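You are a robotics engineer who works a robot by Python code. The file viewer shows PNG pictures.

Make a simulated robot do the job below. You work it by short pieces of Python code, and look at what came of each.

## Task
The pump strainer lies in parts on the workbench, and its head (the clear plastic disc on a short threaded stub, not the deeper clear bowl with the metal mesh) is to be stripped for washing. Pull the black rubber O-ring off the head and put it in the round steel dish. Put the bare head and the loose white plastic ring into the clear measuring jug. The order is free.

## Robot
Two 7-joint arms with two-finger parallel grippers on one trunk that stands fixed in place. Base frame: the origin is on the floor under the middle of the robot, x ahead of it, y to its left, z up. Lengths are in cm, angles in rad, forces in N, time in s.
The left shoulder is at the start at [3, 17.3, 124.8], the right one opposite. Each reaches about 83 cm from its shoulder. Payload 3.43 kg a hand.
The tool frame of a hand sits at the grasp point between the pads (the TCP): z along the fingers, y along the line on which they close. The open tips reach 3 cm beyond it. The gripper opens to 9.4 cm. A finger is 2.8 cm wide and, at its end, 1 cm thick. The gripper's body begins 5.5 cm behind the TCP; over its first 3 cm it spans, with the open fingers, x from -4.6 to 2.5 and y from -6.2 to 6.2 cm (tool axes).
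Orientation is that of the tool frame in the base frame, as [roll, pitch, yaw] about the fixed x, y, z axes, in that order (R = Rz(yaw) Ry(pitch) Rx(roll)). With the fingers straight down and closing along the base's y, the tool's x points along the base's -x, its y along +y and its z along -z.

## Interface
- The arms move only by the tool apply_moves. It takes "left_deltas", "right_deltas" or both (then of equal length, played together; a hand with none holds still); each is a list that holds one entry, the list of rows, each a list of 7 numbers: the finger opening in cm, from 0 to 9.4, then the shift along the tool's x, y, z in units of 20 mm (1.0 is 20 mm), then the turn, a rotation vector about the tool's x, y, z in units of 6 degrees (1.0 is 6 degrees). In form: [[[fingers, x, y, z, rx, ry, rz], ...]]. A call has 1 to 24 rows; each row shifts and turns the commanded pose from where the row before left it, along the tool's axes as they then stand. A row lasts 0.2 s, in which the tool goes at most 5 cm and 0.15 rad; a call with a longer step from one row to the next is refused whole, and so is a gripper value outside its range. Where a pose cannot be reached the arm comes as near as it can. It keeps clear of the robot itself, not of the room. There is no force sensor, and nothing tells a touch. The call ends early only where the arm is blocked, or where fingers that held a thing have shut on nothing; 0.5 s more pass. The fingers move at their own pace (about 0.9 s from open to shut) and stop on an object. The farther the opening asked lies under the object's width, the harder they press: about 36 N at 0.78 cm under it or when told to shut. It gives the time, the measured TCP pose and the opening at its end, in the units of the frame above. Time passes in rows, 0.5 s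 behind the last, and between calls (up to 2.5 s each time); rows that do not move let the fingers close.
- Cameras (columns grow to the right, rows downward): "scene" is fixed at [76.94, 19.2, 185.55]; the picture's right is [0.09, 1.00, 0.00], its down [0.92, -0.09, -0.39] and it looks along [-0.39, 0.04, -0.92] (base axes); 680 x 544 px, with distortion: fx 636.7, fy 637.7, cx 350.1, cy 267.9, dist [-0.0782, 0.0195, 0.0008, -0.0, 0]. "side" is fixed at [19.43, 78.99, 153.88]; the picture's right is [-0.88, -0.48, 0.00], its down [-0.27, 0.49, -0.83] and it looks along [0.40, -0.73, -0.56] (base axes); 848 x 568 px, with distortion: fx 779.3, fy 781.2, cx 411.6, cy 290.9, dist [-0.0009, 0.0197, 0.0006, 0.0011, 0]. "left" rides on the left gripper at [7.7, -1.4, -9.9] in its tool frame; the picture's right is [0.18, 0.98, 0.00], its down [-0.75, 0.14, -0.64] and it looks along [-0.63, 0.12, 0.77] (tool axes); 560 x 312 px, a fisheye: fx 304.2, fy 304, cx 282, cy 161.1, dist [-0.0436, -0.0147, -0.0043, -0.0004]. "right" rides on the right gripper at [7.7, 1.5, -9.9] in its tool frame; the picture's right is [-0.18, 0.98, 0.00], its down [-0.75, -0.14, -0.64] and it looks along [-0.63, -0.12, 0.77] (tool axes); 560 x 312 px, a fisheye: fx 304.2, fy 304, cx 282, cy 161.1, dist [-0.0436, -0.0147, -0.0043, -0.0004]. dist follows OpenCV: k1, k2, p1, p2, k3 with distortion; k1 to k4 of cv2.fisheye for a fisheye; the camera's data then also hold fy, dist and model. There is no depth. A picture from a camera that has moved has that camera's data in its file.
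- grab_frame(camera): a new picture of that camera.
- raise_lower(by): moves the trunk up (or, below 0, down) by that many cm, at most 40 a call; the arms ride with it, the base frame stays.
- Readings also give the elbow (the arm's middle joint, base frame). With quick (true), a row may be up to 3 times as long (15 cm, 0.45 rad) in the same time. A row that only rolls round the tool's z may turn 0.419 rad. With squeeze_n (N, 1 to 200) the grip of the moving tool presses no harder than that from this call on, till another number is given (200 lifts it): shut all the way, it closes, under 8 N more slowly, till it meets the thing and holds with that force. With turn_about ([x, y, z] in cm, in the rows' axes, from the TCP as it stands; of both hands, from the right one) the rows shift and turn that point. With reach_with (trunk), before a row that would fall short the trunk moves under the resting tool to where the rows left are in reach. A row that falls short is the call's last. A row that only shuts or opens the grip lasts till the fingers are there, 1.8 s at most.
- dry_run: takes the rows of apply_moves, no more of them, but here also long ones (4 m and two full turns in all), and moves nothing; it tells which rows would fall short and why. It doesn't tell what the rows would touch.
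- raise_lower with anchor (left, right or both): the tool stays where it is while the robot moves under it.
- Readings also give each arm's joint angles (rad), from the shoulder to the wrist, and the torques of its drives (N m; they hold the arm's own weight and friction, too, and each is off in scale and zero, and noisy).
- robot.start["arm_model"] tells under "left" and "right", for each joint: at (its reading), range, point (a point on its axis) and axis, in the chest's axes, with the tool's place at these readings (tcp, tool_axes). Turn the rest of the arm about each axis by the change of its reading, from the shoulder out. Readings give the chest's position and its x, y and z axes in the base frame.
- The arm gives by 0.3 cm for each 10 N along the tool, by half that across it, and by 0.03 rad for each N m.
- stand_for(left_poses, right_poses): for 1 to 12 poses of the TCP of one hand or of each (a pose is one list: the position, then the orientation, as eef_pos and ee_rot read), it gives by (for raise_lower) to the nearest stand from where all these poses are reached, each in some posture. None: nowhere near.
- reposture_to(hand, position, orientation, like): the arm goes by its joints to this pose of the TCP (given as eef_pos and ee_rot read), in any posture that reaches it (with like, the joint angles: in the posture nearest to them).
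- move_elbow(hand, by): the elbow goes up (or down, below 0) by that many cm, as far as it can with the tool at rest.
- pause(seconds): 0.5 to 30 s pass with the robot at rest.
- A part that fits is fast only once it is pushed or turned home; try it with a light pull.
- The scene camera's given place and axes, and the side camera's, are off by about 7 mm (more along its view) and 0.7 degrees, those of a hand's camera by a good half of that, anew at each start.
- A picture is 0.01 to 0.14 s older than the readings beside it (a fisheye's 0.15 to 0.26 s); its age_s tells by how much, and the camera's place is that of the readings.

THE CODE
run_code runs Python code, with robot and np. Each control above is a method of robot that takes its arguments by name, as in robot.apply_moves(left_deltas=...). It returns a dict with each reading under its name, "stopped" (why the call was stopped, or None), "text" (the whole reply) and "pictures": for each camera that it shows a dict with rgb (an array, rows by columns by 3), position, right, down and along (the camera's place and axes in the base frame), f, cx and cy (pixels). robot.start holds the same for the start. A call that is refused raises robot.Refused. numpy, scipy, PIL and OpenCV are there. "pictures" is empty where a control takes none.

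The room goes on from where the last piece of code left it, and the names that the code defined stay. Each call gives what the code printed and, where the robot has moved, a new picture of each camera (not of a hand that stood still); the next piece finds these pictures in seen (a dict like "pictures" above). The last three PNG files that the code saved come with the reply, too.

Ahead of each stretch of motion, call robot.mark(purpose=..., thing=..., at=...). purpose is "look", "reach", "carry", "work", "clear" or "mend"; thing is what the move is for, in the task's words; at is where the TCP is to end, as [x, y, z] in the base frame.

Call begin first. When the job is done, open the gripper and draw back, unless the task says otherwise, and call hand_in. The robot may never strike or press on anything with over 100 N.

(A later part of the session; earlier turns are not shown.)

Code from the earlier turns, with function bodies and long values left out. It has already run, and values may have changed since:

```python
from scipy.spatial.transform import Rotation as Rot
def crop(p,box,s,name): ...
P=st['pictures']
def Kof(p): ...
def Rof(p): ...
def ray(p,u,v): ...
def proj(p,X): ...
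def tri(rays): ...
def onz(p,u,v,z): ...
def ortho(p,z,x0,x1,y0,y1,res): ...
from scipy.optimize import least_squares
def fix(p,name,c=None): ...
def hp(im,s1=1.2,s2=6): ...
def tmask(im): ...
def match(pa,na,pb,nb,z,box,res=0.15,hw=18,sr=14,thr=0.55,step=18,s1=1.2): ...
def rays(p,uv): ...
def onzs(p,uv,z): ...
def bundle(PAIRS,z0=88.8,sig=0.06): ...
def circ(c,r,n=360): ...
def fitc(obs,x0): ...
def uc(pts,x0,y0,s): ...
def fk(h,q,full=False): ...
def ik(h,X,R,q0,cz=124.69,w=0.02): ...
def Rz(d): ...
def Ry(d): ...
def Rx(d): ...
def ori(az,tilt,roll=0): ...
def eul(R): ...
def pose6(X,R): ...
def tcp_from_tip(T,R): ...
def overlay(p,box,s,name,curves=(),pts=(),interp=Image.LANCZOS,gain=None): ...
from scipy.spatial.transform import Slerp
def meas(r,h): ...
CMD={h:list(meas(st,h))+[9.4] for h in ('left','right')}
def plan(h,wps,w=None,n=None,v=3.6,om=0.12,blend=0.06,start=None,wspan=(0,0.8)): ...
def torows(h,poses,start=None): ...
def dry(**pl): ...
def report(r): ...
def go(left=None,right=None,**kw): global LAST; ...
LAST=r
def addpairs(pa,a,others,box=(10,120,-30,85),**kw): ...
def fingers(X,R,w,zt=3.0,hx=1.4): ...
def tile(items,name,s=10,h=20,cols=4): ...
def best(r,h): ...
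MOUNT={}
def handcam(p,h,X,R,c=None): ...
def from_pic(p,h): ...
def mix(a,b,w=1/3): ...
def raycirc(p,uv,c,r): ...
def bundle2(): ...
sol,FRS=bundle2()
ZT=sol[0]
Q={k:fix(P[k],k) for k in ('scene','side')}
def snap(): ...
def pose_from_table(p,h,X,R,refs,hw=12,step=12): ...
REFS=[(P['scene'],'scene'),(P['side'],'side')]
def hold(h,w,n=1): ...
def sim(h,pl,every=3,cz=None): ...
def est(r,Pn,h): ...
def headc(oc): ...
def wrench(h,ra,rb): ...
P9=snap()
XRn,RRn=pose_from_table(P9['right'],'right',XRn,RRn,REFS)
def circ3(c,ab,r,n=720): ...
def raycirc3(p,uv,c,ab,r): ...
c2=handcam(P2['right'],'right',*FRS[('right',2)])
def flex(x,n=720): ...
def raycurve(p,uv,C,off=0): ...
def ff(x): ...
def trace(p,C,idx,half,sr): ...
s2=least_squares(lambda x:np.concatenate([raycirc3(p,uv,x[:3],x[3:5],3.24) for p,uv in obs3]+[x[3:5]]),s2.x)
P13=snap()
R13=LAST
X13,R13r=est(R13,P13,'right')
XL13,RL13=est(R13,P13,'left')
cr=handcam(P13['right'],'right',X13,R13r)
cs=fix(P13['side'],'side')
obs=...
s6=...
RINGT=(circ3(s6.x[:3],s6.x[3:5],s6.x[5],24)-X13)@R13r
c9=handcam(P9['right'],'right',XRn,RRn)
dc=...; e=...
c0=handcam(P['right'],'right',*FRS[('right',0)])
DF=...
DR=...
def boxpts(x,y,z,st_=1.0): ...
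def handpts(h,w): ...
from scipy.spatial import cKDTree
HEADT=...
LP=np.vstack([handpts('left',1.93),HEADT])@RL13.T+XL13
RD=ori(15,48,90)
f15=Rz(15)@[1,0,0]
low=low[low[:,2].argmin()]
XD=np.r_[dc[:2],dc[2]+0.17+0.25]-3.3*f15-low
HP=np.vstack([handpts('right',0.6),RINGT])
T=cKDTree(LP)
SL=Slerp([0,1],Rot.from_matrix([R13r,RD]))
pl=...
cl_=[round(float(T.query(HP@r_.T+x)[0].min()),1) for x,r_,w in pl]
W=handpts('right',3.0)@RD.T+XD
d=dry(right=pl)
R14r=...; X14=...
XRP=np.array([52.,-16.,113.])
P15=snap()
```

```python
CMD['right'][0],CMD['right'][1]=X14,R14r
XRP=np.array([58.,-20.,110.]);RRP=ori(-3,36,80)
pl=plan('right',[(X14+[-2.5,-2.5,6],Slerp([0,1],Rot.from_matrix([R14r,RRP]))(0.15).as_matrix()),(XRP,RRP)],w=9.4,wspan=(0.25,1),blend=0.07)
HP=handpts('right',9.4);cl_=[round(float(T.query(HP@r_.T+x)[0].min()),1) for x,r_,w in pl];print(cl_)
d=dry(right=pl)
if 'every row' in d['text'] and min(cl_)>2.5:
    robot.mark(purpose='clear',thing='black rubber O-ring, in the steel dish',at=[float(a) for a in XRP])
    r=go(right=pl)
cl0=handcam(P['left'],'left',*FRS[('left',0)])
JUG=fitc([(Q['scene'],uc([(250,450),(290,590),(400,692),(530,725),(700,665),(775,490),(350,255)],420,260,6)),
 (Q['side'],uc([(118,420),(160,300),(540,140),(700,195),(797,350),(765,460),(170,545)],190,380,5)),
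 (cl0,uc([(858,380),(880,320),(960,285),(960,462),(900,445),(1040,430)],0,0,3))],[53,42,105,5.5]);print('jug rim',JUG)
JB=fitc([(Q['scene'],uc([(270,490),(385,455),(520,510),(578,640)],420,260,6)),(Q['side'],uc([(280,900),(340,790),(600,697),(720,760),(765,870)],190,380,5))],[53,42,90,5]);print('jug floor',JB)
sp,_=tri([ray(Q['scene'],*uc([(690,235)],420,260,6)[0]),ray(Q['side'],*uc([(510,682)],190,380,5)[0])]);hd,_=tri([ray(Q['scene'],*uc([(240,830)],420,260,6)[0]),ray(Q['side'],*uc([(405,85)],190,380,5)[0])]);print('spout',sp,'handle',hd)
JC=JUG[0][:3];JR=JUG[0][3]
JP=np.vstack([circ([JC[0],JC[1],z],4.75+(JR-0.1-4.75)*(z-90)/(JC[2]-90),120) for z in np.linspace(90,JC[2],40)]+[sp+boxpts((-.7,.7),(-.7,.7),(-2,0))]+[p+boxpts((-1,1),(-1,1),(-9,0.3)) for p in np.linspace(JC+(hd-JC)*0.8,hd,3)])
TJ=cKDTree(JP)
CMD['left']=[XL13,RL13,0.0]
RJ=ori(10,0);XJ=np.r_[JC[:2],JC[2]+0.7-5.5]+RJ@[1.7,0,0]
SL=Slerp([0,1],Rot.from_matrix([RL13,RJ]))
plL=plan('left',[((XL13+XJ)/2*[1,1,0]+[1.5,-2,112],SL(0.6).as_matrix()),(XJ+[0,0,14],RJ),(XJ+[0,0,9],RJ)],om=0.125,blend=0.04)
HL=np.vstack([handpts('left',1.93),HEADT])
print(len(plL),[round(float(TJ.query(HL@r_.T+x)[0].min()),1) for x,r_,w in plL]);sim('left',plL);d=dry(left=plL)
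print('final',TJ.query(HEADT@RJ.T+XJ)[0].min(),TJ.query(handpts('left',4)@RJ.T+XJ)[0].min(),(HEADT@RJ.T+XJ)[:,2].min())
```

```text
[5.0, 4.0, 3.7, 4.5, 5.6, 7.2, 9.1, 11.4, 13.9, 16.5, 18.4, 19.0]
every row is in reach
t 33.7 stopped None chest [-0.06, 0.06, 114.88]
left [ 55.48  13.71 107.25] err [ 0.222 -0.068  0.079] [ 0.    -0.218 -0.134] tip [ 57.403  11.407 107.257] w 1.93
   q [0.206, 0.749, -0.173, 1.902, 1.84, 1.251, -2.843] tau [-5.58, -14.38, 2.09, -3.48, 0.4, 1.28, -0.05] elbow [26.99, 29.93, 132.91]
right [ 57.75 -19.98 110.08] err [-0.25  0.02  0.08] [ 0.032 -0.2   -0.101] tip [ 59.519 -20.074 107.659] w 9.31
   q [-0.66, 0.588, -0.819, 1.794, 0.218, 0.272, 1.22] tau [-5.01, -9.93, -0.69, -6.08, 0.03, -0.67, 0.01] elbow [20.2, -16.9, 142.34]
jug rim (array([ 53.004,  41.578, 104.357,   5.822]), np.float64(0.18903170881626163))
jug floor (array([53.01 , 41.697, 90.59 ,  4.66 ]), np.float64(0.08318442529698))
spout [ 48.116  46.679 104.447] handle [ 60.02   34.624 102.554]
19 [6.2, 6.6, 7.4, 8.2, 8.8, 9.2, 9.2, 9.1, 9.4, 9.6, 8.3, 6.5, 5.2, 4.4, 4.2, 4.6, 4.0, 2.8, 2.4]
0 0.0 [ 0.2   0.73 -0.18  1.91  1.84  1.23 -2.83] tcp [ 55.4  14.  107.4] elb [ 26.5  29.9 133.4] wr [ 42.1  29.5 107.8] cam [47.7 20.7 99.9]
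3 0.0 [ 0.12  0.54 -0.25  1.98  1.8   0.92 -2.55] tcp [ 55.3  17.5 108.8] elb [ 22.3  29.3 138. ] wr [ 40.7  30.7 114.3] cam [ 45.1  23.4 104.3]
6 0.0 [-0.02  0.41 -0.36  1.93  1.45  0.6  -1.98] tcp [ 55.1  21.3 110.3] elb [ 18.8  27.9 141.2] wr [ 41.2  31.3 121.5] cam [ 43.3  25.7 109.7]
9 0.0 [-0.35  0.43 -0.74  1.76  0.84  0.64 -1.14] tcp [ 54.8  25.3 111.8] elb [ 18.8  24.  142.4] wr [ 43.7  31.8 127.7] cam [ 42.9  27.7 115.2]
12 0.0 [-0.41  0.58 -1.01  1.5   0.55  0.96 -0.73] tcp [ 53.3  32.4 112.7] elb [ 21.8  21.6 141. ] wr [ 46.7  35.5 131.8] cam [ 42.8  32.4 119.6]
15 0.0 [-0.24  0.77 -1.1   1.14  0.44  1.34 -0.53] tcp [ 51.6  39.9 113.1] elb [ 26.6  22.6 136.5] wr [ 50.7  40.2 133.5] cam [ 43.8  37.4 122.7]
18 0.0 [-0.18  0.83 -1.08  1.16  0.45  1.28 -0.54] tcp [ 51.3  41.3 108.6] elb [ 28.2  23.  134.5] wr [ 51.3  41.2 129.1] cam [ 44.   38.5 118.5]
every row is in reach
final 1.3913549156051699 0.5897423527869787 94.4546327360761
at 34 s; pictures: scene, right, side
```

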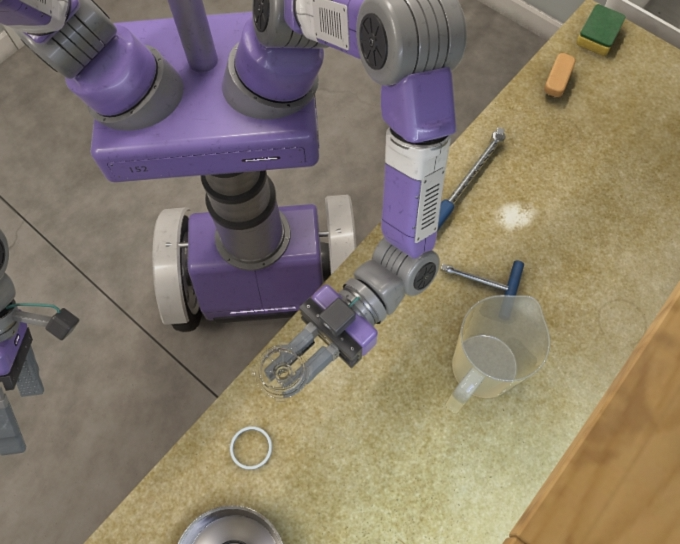

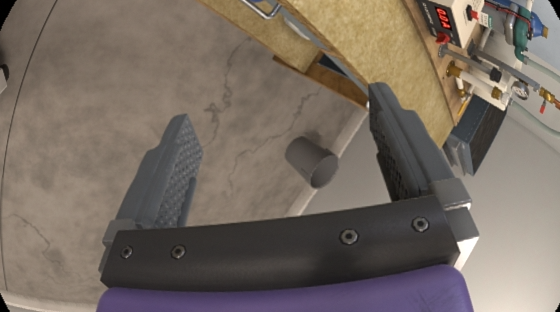

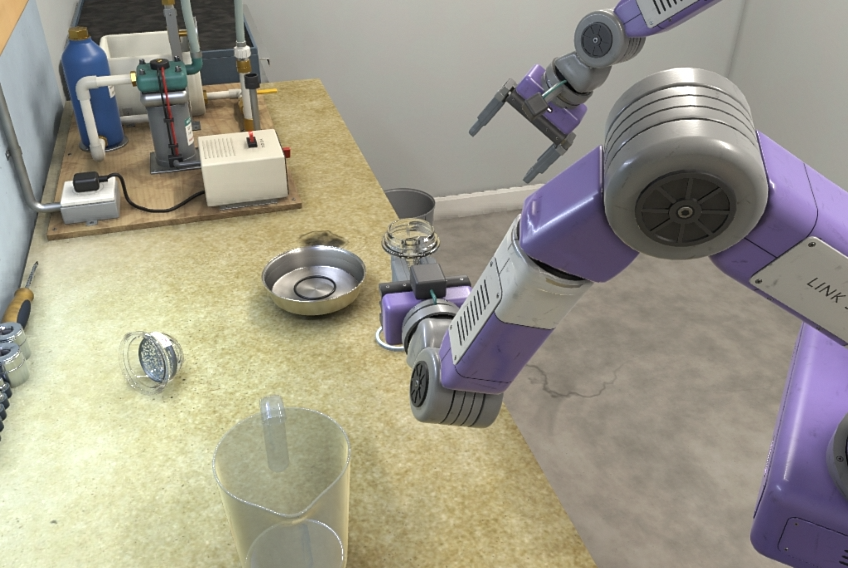

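```python
robot.mark(purpose='carry',thing='bare head, into the measuring jug',at=[float(a) for a in XJ])
plL=plan('left',[((XL13+XJ)/2*[1,1,0]+[1.5,-2,112],SL(0.6).as_matrix()),(XJ+[0,0,13.5],RJ),(XJ+[0,0,8.5],RJ)],om=0.125,v=3.2,blend=0.04)
r=go(left=plL)
P16=snap();R16=LAST
X16,R16r=pose_from_table(P16['left'],'left',*est(R16,P16,'left'),REFS)
jc=[circ(JC,JR,120),circ(JB[0][:3],JB[0][3],90),HEADT@R16r.T+X16]
overlay(handcam(P16['left'],'left',X16,R16r),(100,0,460,240),3,'a.png',jc)
overlay(fix(P16['side'],'side'),(180,320,400,568),4,'b.png',jc)
```

```text
t 38.6 stopped None chest [-0.06, 0.05, 114.9]
left [ 51.43  41.34 107.85] err [ 0.1    0.057 -0.207] [-0.127 -0.139 -0.111] tip [ 51.437  41.333 104.85 ] w 1.93
   q [-0.14, 0.803, -0.976, 1.168, 0.374, 1.244, -0.503] tau [-5.99, -13.27, -2.57, -5.9, 0.09, -0.08, -0.08] elbow [27.77, 23.96, 134.67]
right [ 57.74 -20.02 110.1 ] err [-0.26 -0.02  0.1 ] [ 0.032 -0.2   -0.101] tip [ 59.509 -20.114 107.679] w 9.31
   q [-0.658, 0.588, -0.819, 1.794, 0.218, 0.272, 1.218] tau [-4.72, -9.79, -0.25, -6.03, 0.06, -0.79, 0.01] elbow [20.2, -16.9, 142.34]
n 283 dx [-0.054 -0.115  0.187 -0.001  0.     0.   ] med 0.011193999708231317
at 39 s; pictures: scene, left, side, a.png, b.png
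```

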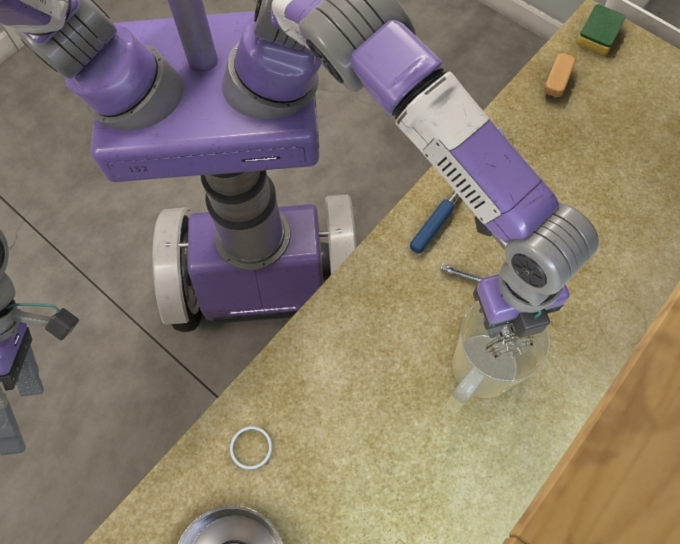

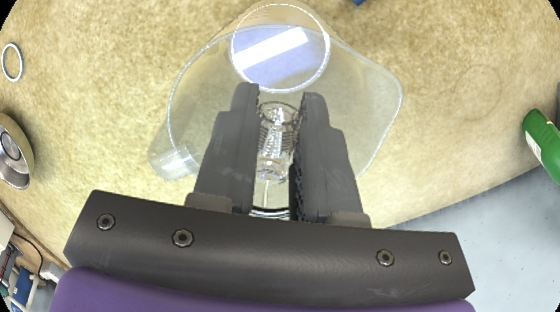

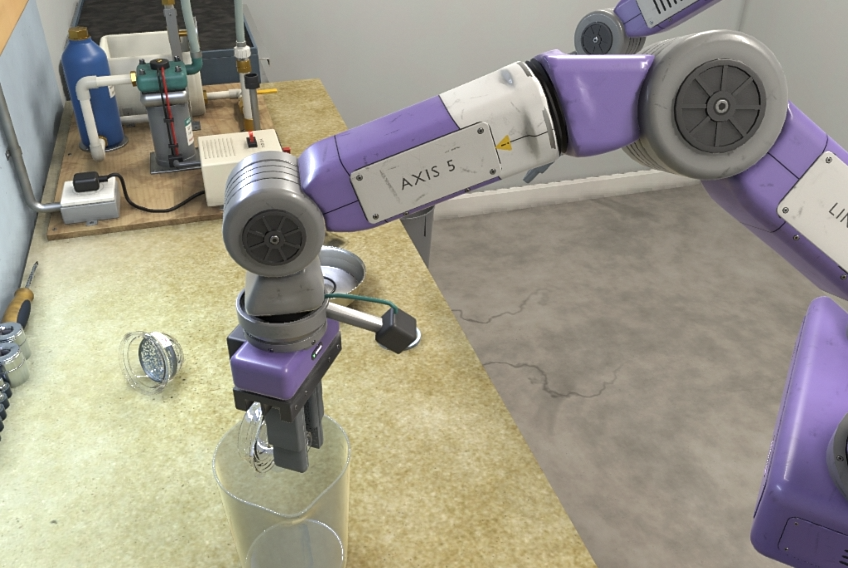

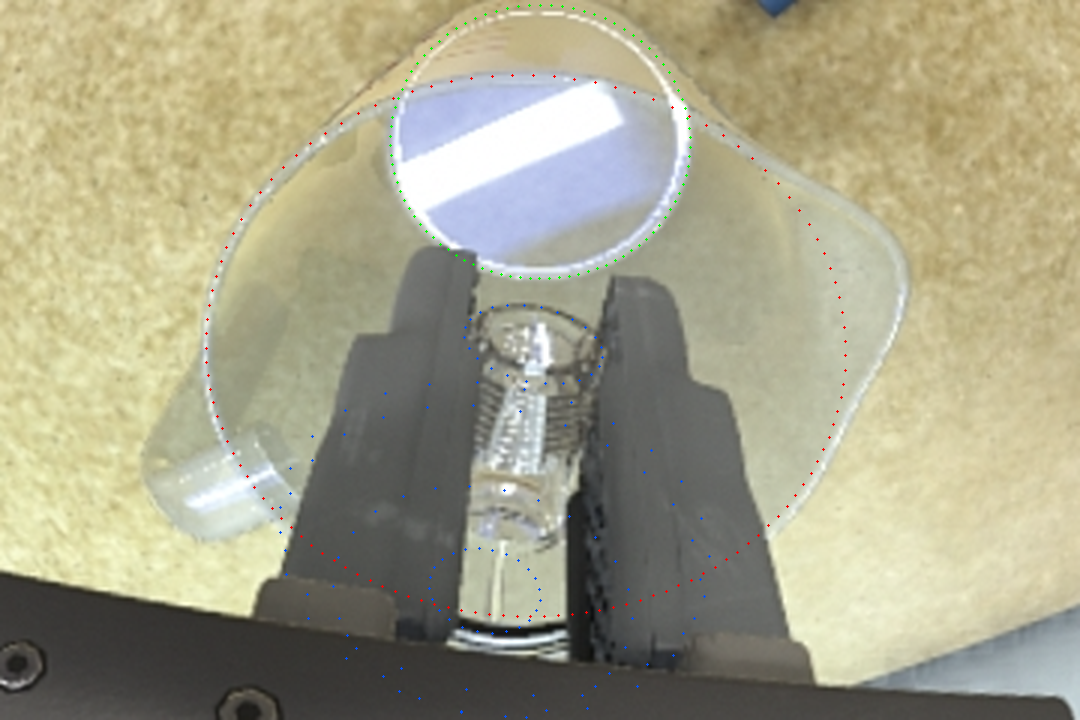

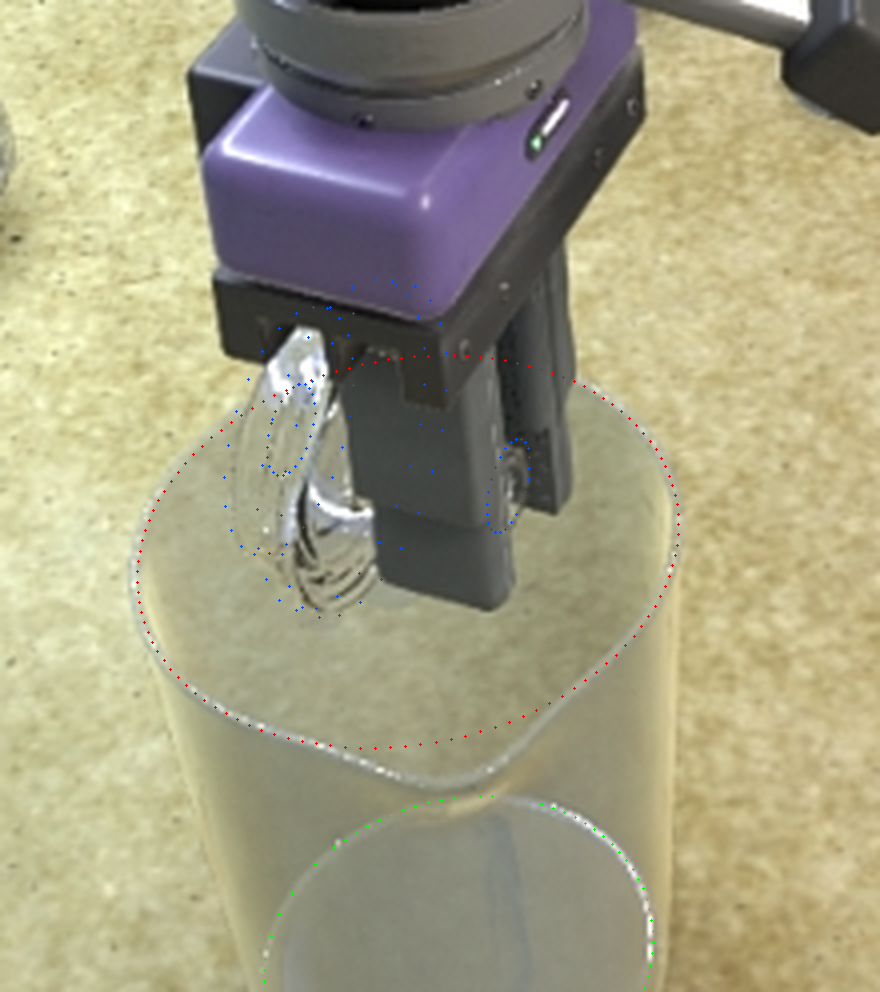

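```python
CMD['left'][0],CMD['left'][1]=(X16+est(R16,P16,'left')[0])/2,R16r
pl=plan('left',[(XJ,RJ)],v=1.7)
d=dry(left=pl)
if 'every row' in d['text']:
    r=go(left=pl)
    print(wrench('left',R16,r))
    if not r['stopped']:
        robot.mark(purpose='clear',thing='bare head, in the measuring jug',at=[float(a) for a in XJ+[0,0,12]])
        r=go(left=hold('left',3.6,1))
P17=snap();R17=LAST
overlay(P17['side'],(180,380,400,568),5,'b.png')
WR=fitc([(Q['scene'],uc([(200,385),(415,165),(620,370),(400,595)],210,410,10)),(Q['side'],uc([(527,205),(889,200),(710,92),(710,309)],310,310,8))],[62,5,90,3]);print(WR)
overlay(c2,(75,15,160,100),12,'a.png',[circ(WR[0][:3],WR[0][3],90),circ(WR[0][:3],2.63,90),circ([*WR[0][:2],ZT],WR[0][3],90),circ([*WR[0][:2],ZT],2.63,90)])
```

```text
every row is in reach
t 40.5 stopped None chest [-0.06, 0.05, 114.87]
left [51.18 41.31 99.51] err [-0.15   0.027 -0.047] [ 0.243 -0.19   0.004] tip [51.19  41.323 96.51 ] w 1.93
   q [-0.094, 0.901, -0.939, 1.278, 0.447, 1.051, -0.559] tau [-5.69, -13.51, -2.66, -5.66, 0.15, 0.07, -0.03] elbow [29.87, 24.25, 132.05]
right [ 57.73 -20.02 110.1 ] err [-0.27 -0.02  0.1 ] [ 0.032 -0.2   -0.101] tip [ 59.499 -20.114 107.679] w 9.31
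   q [-0.66, 0.586, -0.819, 1.794, 0.218, 0.272, 1.22] tau [-4.64, -9.54, -0.25, -6.01, 0.07, -0.8, -0.01] elbow [20.2, -16.9, 142.34]
[ 0.996 -0.156 -0.252  0.196  0.163 -0.035]
t 41.2 stopped None chest [-0.06, 0.05, 114.87]
left [51.22 41.31 99.5 ] err [-0.11   0.027 -0.057] [ 0.243 -0.19   0.004] tip [51.23  41.323 96.5  ] w 3.64
   q [-0.093, 0.902, -0.939, 1.276, 0.447, 1.051, -0.557] tau [-6.46, -14.41, -2.81, -5.3, 0.07, -0.01, -0.05] elbow [29.77, 23.91, 131.9]
right [ 57.74 -20.02 110.1 ] err [-0.26 -0.02  0.1 ] [ 0.032 -0.2   -0.101] tip [ 59.509 -20.114 107.679] w 9.31
   q [-0.66, 0.586, -0.819, 1.794, 0.218, 0.272, 1.22] tau [-4.64, -9.76, -0.25, -6.03, 0.07, -0.77, 0.0] elbow [20.2, -16.9, 142.34]
(array([62.203,  5.716, 90.513,  3.053]), np.float64(0.036455237359793724))
at 41 s; pictures: scene, left, side, b.png, a.png
```

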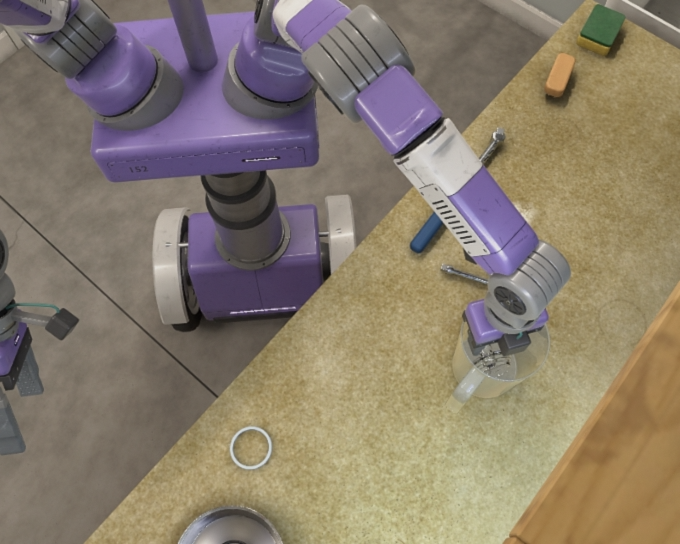

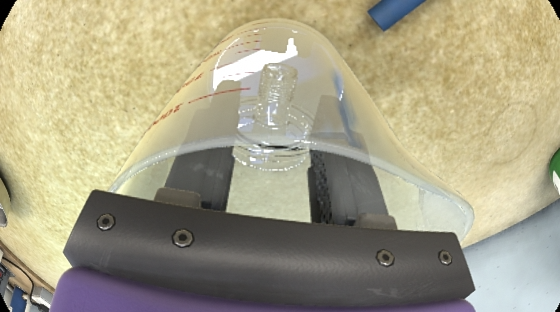

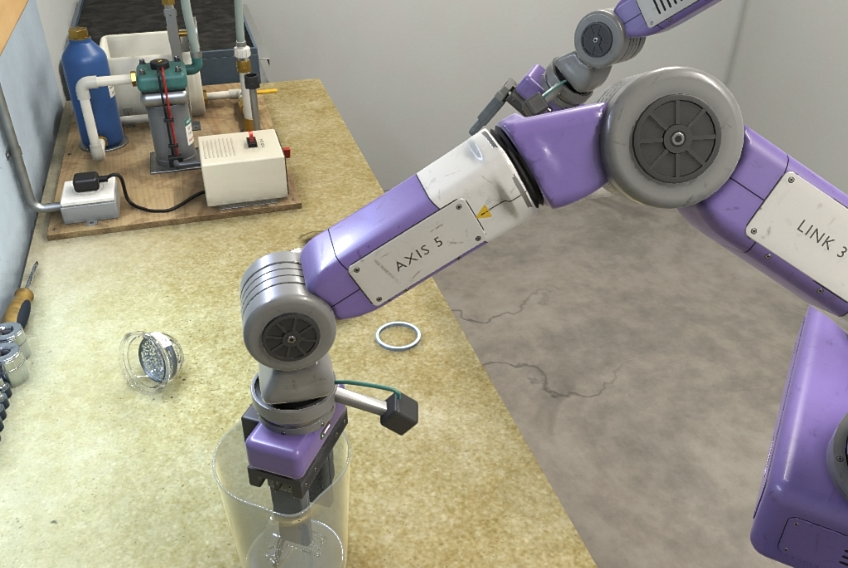

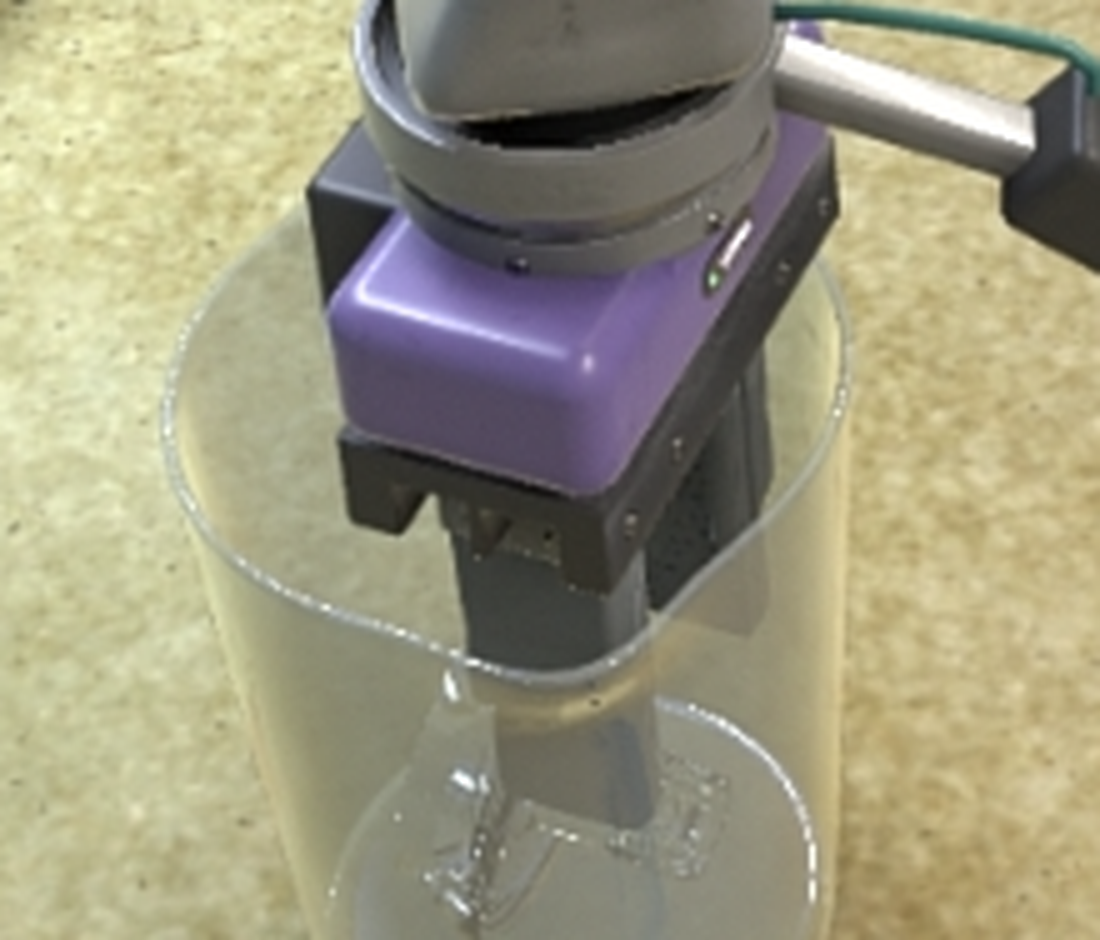

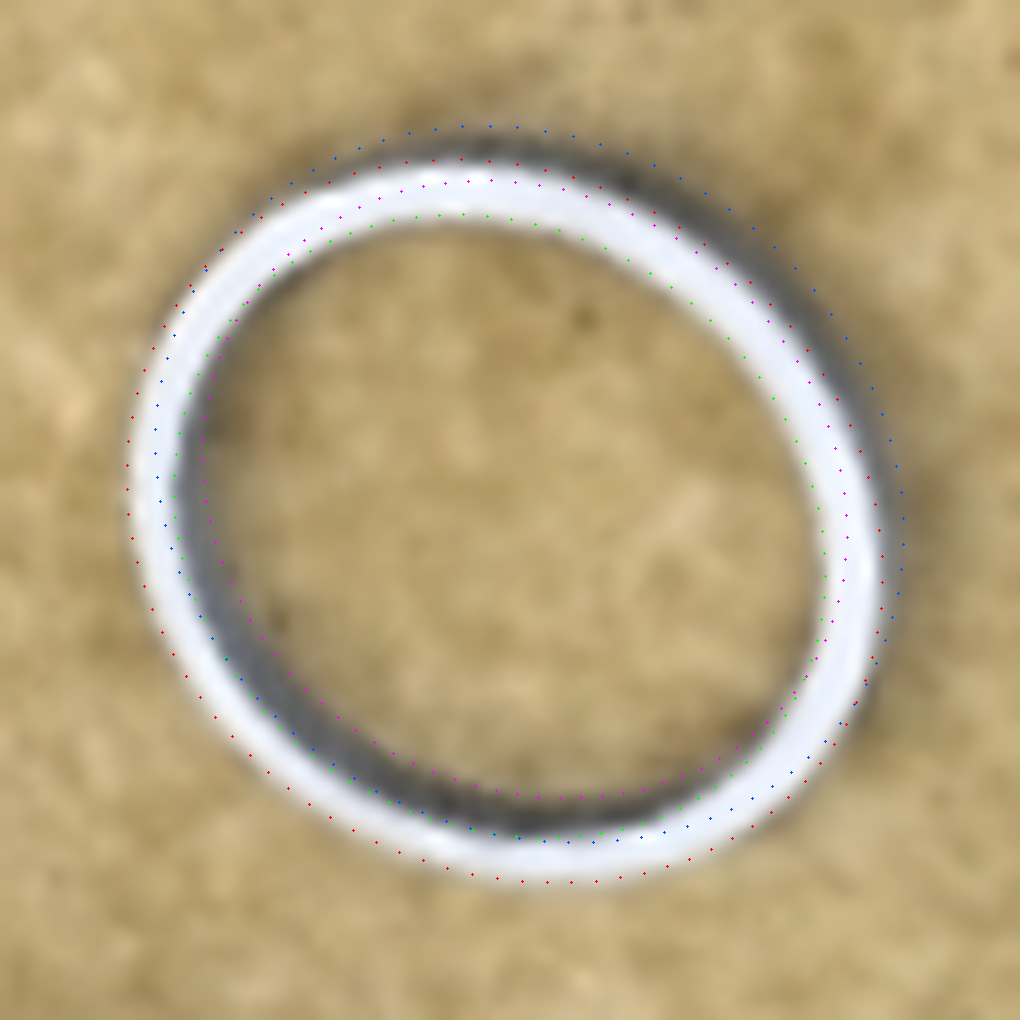

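```python
CMD['left'][0],CMD['left'][1]=est(R17,P17,'left')
WC=WR[0][:2];RW=ori(0,0);XW=np.r_[WC,ZT+0.13+3]
X0=CMD['left'][0]
pl=plan('left',[(X0+[0,0,13],RJ),(np.array([57.5,24,111.5]),ori(5,0)),(XW+[-0.3,0.8,7],RW),(XW+[0,0,2.5],RW)],v=3.2,blend=0.05)
pl=[(x,r_,7.8 if i>=5 else 3.6) for i,(x,r_,w) in enumerate(pl)]
cl_=[round(float(TJ.query(handpts('left',w)@r_.T+x)[0].min()),1) for x,r_,w in pl];print(len(pl),cl_);sim('left',pl)
d=dry(left=pl+[(XW,RW,7.8)])
if 'every row' in d['text'] and min(cl_[1:])>1.2:
    robot.mark(purpose='reach',thing='white plastic ring',at=[float(a) for a in XW])
    r=go(left=pl)
    P18=snap();R18=LAST
    Xe,Re=est(R18,P18,'left')
    X18,R18r=pose_from_table(P18['left'],'left',Xe,Re,REFS);print(Xe,X18)
    overlay(handcam(P18['left'],'left',X18,R18r),(160,0,400,170),5,'a.png',[circ(WR[0][:3],WR[0][3],90),circ(WR[0][:3],2.63,90)]+fingers(X18,R18r,7.8,hx=1.35))
```

```text
20 [0.7, 0.8, 1.1, 2.0, 3.9, 4.9, 5.6, 4.7, 4.7, 6.2, 7.0, 8.4, 10.5, 12.6, 15.1, 17.7, 20.1, 21.6, 22.2, 22.4]
0 0.0 [-0.1   0.89 -0.95  1.28  0.44  1.06 -0.55] tcp [ 51.2  41.3 100.3] elb [ 29.5  23.9 132.3] wr [ 51.1  41.2 120.8] cam [ 43.8  38.5 110.2]
3 0.0 [-0.16  0.8  -1.    1.17  0.38  1.26 -0.5 ] tcp [ 51.2  41.2 108.8] elb [ 27.5  23.7 135.1] wr [ 51.2  41.1 129.3] cam [ 43.9  38.4 118.7]
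6 0.0 [-0.28  0.8  -1.01  1.12  0.36  1.35 -0.41] tcp [ 53.3  35.7 112.2] elb [ 27.3  21.  136.1] wr [ 53.3  35.6 132.7] cam [ 45.8  33.1 122.1]
9 0.0 [-0.4   0.89 -0.98  1.07  0.38  1.36 -0.28] tcp [ 56.5  26.7 111.5] elb [ 28.3  16.8 135.1] wr [ 56.5  26.6 132. ] cam [ 49.   24.4 121.4]
12 0.0 [-0.47  1.02 -0.93  1.03  0.42  1.32 -0.17] tcp [ 58.9  18.4 107.8] elb [ 29.8  12.9 132.7] wr [ 58.9  18.3 128.3] cam [ 51.3  16.5 117.7]
15 0.0 [-0.49  1.19 -0.88  0.9   0.46  1.29 -0.07] tcp [ 60.9  10.5 102.7] elb [ 31.4   9.5 128.4] wr [ 60.9  10.4 123.2] cam [ 53.2   8.9 112.6]
18 0.0 [-0.46  1.36 -0.84  0.75  0.5   1.26  0.01] tcp [62.1  5.9 96.3] elb [ 32.9   7.8 123.1] wr [ 62.1   5.8 116.8] cam [ 54.4   4.4 106.2]
19 0.0 [-0.45  1.37 -0.83  0.74  0.5   1.25  0.01] tcp [62.2  5.7 95.7] elb [ 33.    7.8 122.6] wr [ 62.2   5.7 116.2] cam [ 54.5   4.3 105.6]
every row is in reach
at 41 s; pictures: scene, side
```

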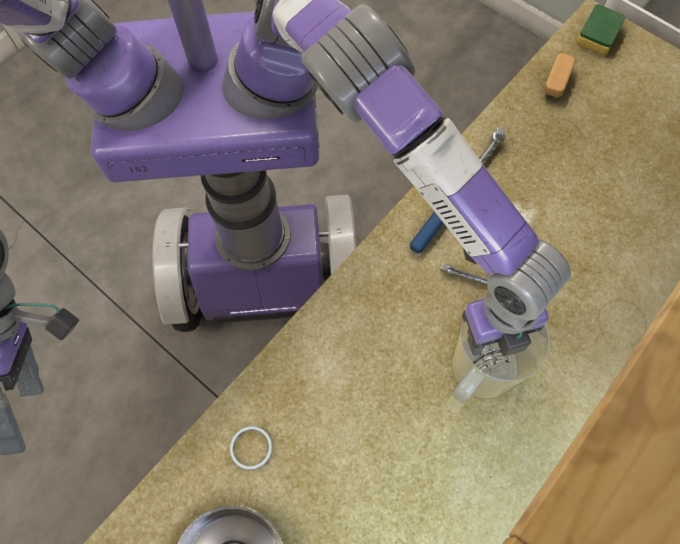

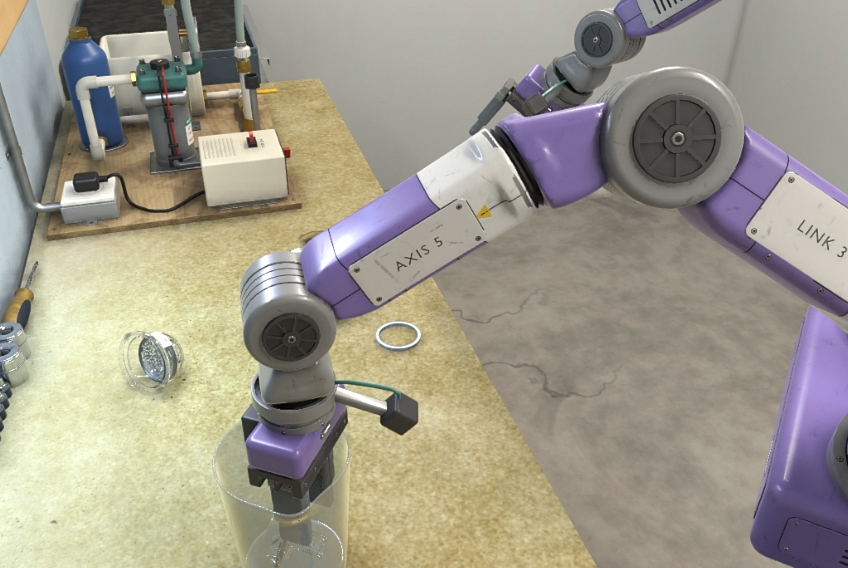

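```python
pl=plan('left',[(X0+[1.3,0.2,13],RJ),(np.array([57.5,24,111.5]),ori(5,0)),(XW+[-0.3,0.8,7],RW),(XW+[0,0,2.5],RW)],v=3.2,blend=0.05)
pl=[(x,r_,7.8 if i>=5 else 3.6) for i,(x,r_,w) in enumerate(pl)]
cl_=[round(float(TJ.query(handpts('left',w)@r_.T+x)[0].min()),1) for x,r_,w in pl];print(len(pl),cl_)
d=dry(left=pl+[(XW,RW,7.8)])
if 'every row' in d['text'] and min(cl_)>0.6:
    robot.mark(purpose='reach',thing='white plastic ring',at=[float(a) for a in XW])
    r=go(left=pl)
    P18=snap();R18=LAST
    Xe,Re=est(R18,P18,'left')
    X18,R18r=pose_from_table(P18['left'],'left',Xe,Re,REFS);print(Xe,X18)
    overlay(handcam(P18['left'],'left',X18,R18r),(160,0,400,170),5,'a.png',[circ(WR[0][:3],WR[0][3],90),circ(WR[0][:3],2.63,90)]+fingers(X18,R18r,7.8,hx=1.35))
    overlay(fix(P18['side'],'side'),(350,260,450,370),10,'b.png',fingers(X18,R18r,7.8,hx=1.35))
```

```text
20 [0.7, 1.0, 1.5, 2.5, 4.1, 4.9, 5.8, 4.7, 4.7, 6.1, 7.0, 8.5, 10.5, 12.7, 15.1, 17.8, 20.1, 21.6, 22.2, 22.4]
every row is in reach
t 45.7 stopped None chest [-0.06, 0.05, 114.94]
left [62.41  5.75 95.41] err [ 0.207  0.034 -0.253] [0.147 0.401 0.32 ] tip [62.389  5.758 92.41 ] w 7.79
   q [-0.429, 1.386, -0.81, 0.7, 0.473, 1.269, 0.037] tau [-7.99, -18.26, -2.25, -5.33, 0.1, -0.06, -0.11] elbow [33.21, 8.22, 121.95]
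right [ 57.74 -20.02 110.1 ] err [-0.26 -0.02  0.1 ] [ 0.032 -0.2   -0.101] tip [ 59.509 -20.114 107.679] w 9.31
   q [-0.658, 0.588, -0.819, 1.794, 0.218, 0.271, 1.218] tau [-4.69, -9.75, -0.25, -5.92, 0.07, -0.8, 0.01] elbow [20.2, -16.9, 142.34]
n 55 dx [-0.008 -0.053  0.171  0.     0.    -0.001] med 0.007007767154050271
[62.355  5.741 95.453] [62.347  5.688 95.623]
at 46 s; pictures: scene, left, side, a.png, b.png
```

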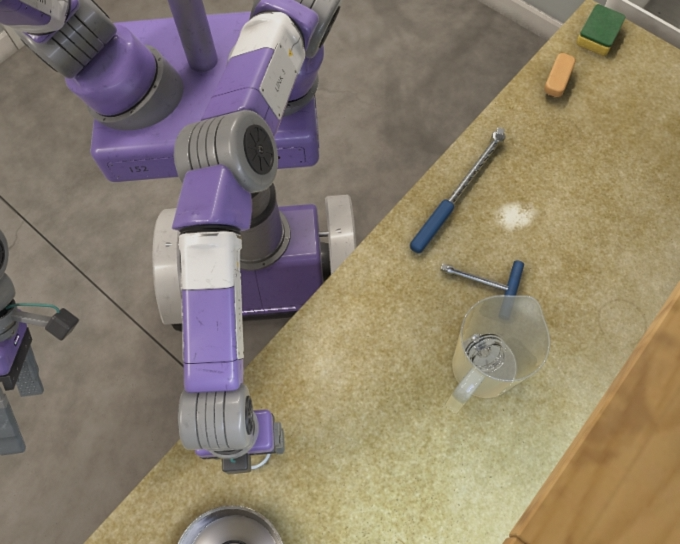

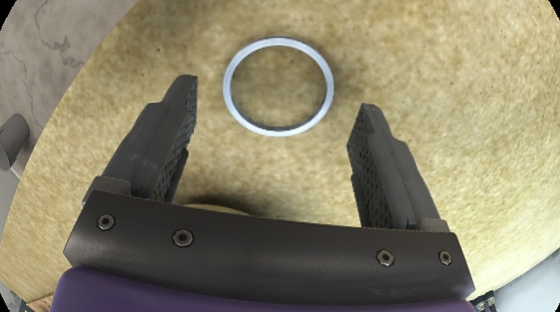

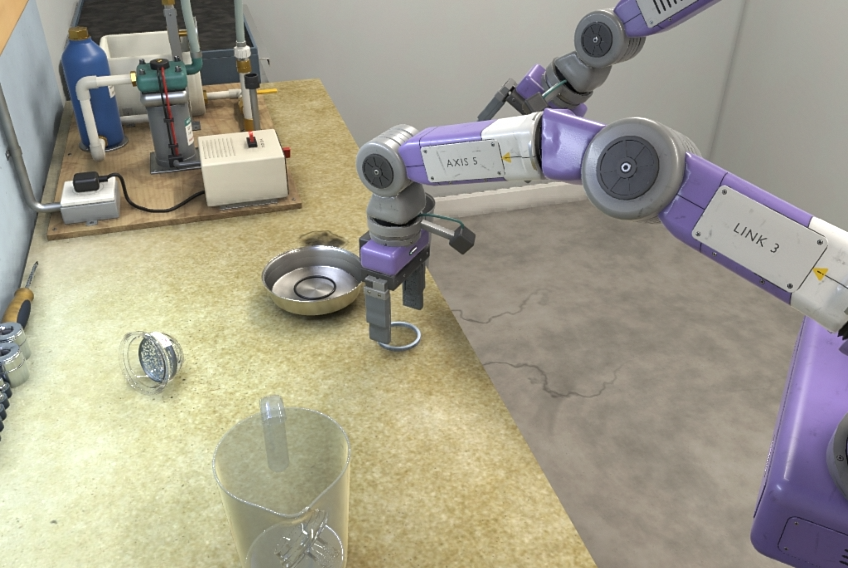

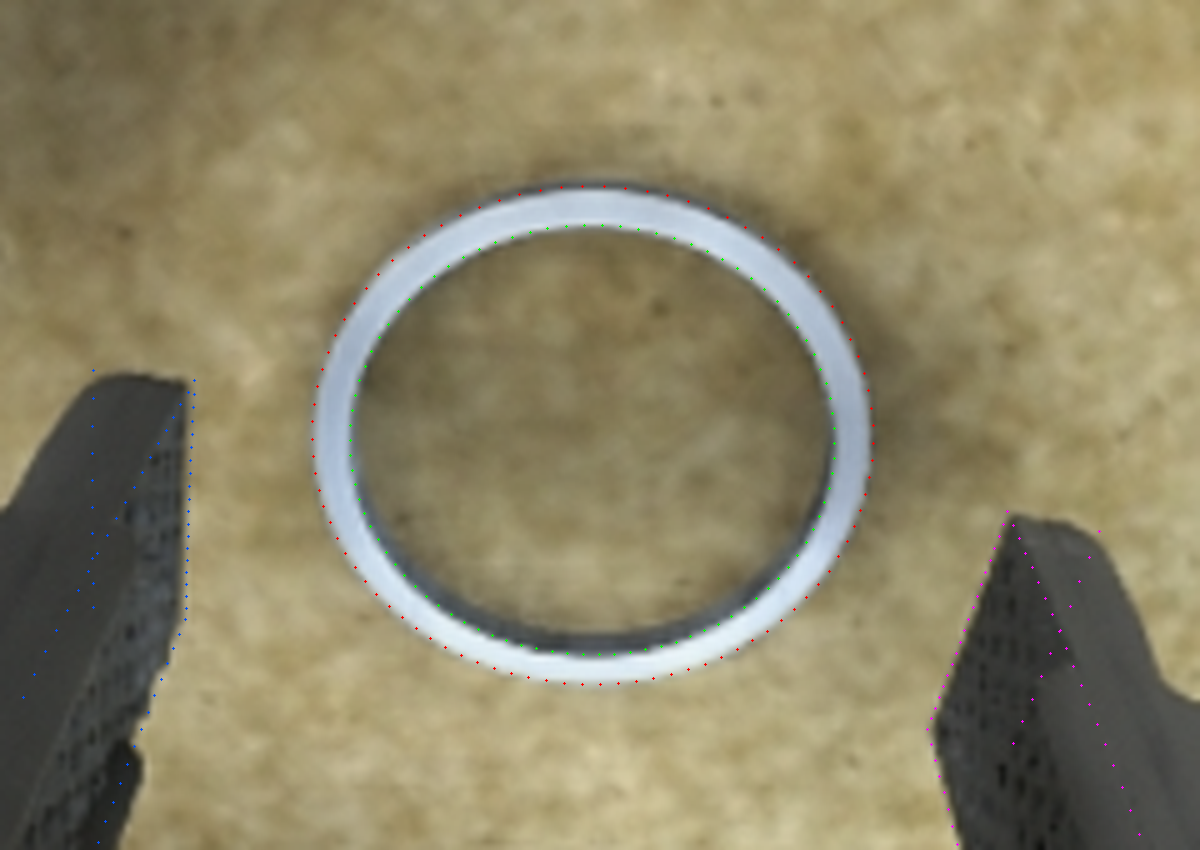

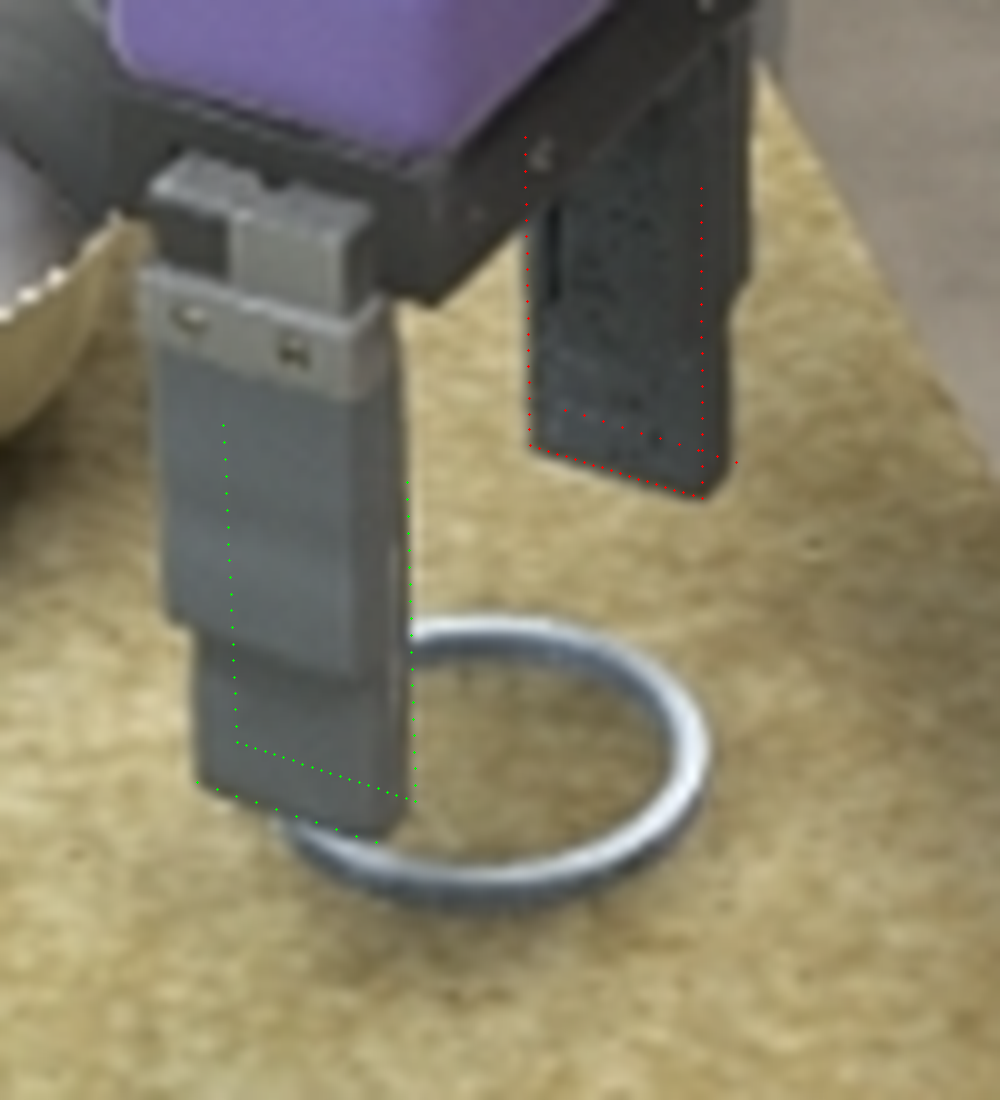

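```python
CMD['left'][0],CMD['left'][1]=(Xe+2*X18)/3,R18r
pl=plan('left',[(XW,RW)],n=5,w=7.2)
r=go(left=pl);R19=LAST
print(wrench('left',R18,R19))
if not r['stopped']:
    r=go(left=hold('left',5.4,2),squeeze_n=8)
P20=snap();R20=LAST;print(wrench('left',R19,R20))
Xe,Re=est(R20,P20,'left');X20,R20r=pose_from_table(P20['left'],'left',Xe,Re,REFS);print(Xe,X20)
overlay(handcam(P20['left'],'left',X20,R20r),(160,30,400,200),5,'a.png',[circ(WR[0][:3],WR[0][3],90),circ(WR[0][:3],2.63,90)]+fingers(X20,R20r,r['left_width'],hx=1.35))
overlay(fix(P20['side'],'side'),(350,270,450,370),10,'b.png')
```

```text
t 47.1 stopped None chest [-0.06, 0.05, 114.94]
left [62.33  5.73 93.25] err [0.127 0.014 0.087] [ 0.033 -0.229 -0.263] tip [62.342  5.732 90.25 ] w 7.2
   q [-0.431, 1.403, -0.796, 0.745, 0.475, 1.199, 0.017] tau [-7.2, -17.3, -2.41, -5.71, 0.08, -0.03, -0.06] elbow [33.56, 7.97, 121.47]
right [ 57.73 -20.02 110.1 ] err [-0.27 -0.02  0.1 ] [ 0.032 -0.2   -0.101] tip [ 59.499 -20.114 107.679] w 9.31
   q [-0.658, 0.588, -0.819, 1.794, 0.218, 0.271, 1.218] tau [-4.59, -9.78, -0.38, -5.95, 0.07, -0.78, 0.01] elbow [20.2, -16.9, 142.34]
[-12.499   1.83    2.077  -0.552  -2.888  -0.077]
t 48.9 stopped None chest [-0.06, 0.05, 114.94]
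left [62.32  5.73 93.25] err [0.117 0.014 0.087] [ 0.032 -0.516 -0.378] tip [62.347  5.732 90.25 ] w 5.93
   q [-0.436, 1.396, -0.794, 0.766, 0.475, 1.182, 0.012] tau [-7.21, -18.04, -2.36, -5.55, 0.06, 0.01, -0.04] elbow [32.99, 7.88, 121.62]
right [ 57.74 -20.02 110.1 ] err [-0.26 -0.02  0.1 ] [ 0.032 -0.2   -0.101] tip [ 59.509 -20.114 107.679] w 9.31
   q [-0.658, 0.588, -0.819, 1.794, 0.218, 0.271, 1.218] tau [-4.73, -9.69, -0.27, -6.01, 0.06, -0.79, 0.01] elbow [20.2, -16.9, 142.34]
[ 4.678 -1.289 -1.293  0.405  1.012  0.023]
n 48 dx [-0.036 -0.003  0.063 -0.001 -0.     0.   ] med 0.006328138398252747
[62.188  5.735 93.226] [62.152  5.732 93.289]
at 49 s; pictures: scene, left, side, a.png, b.png
```

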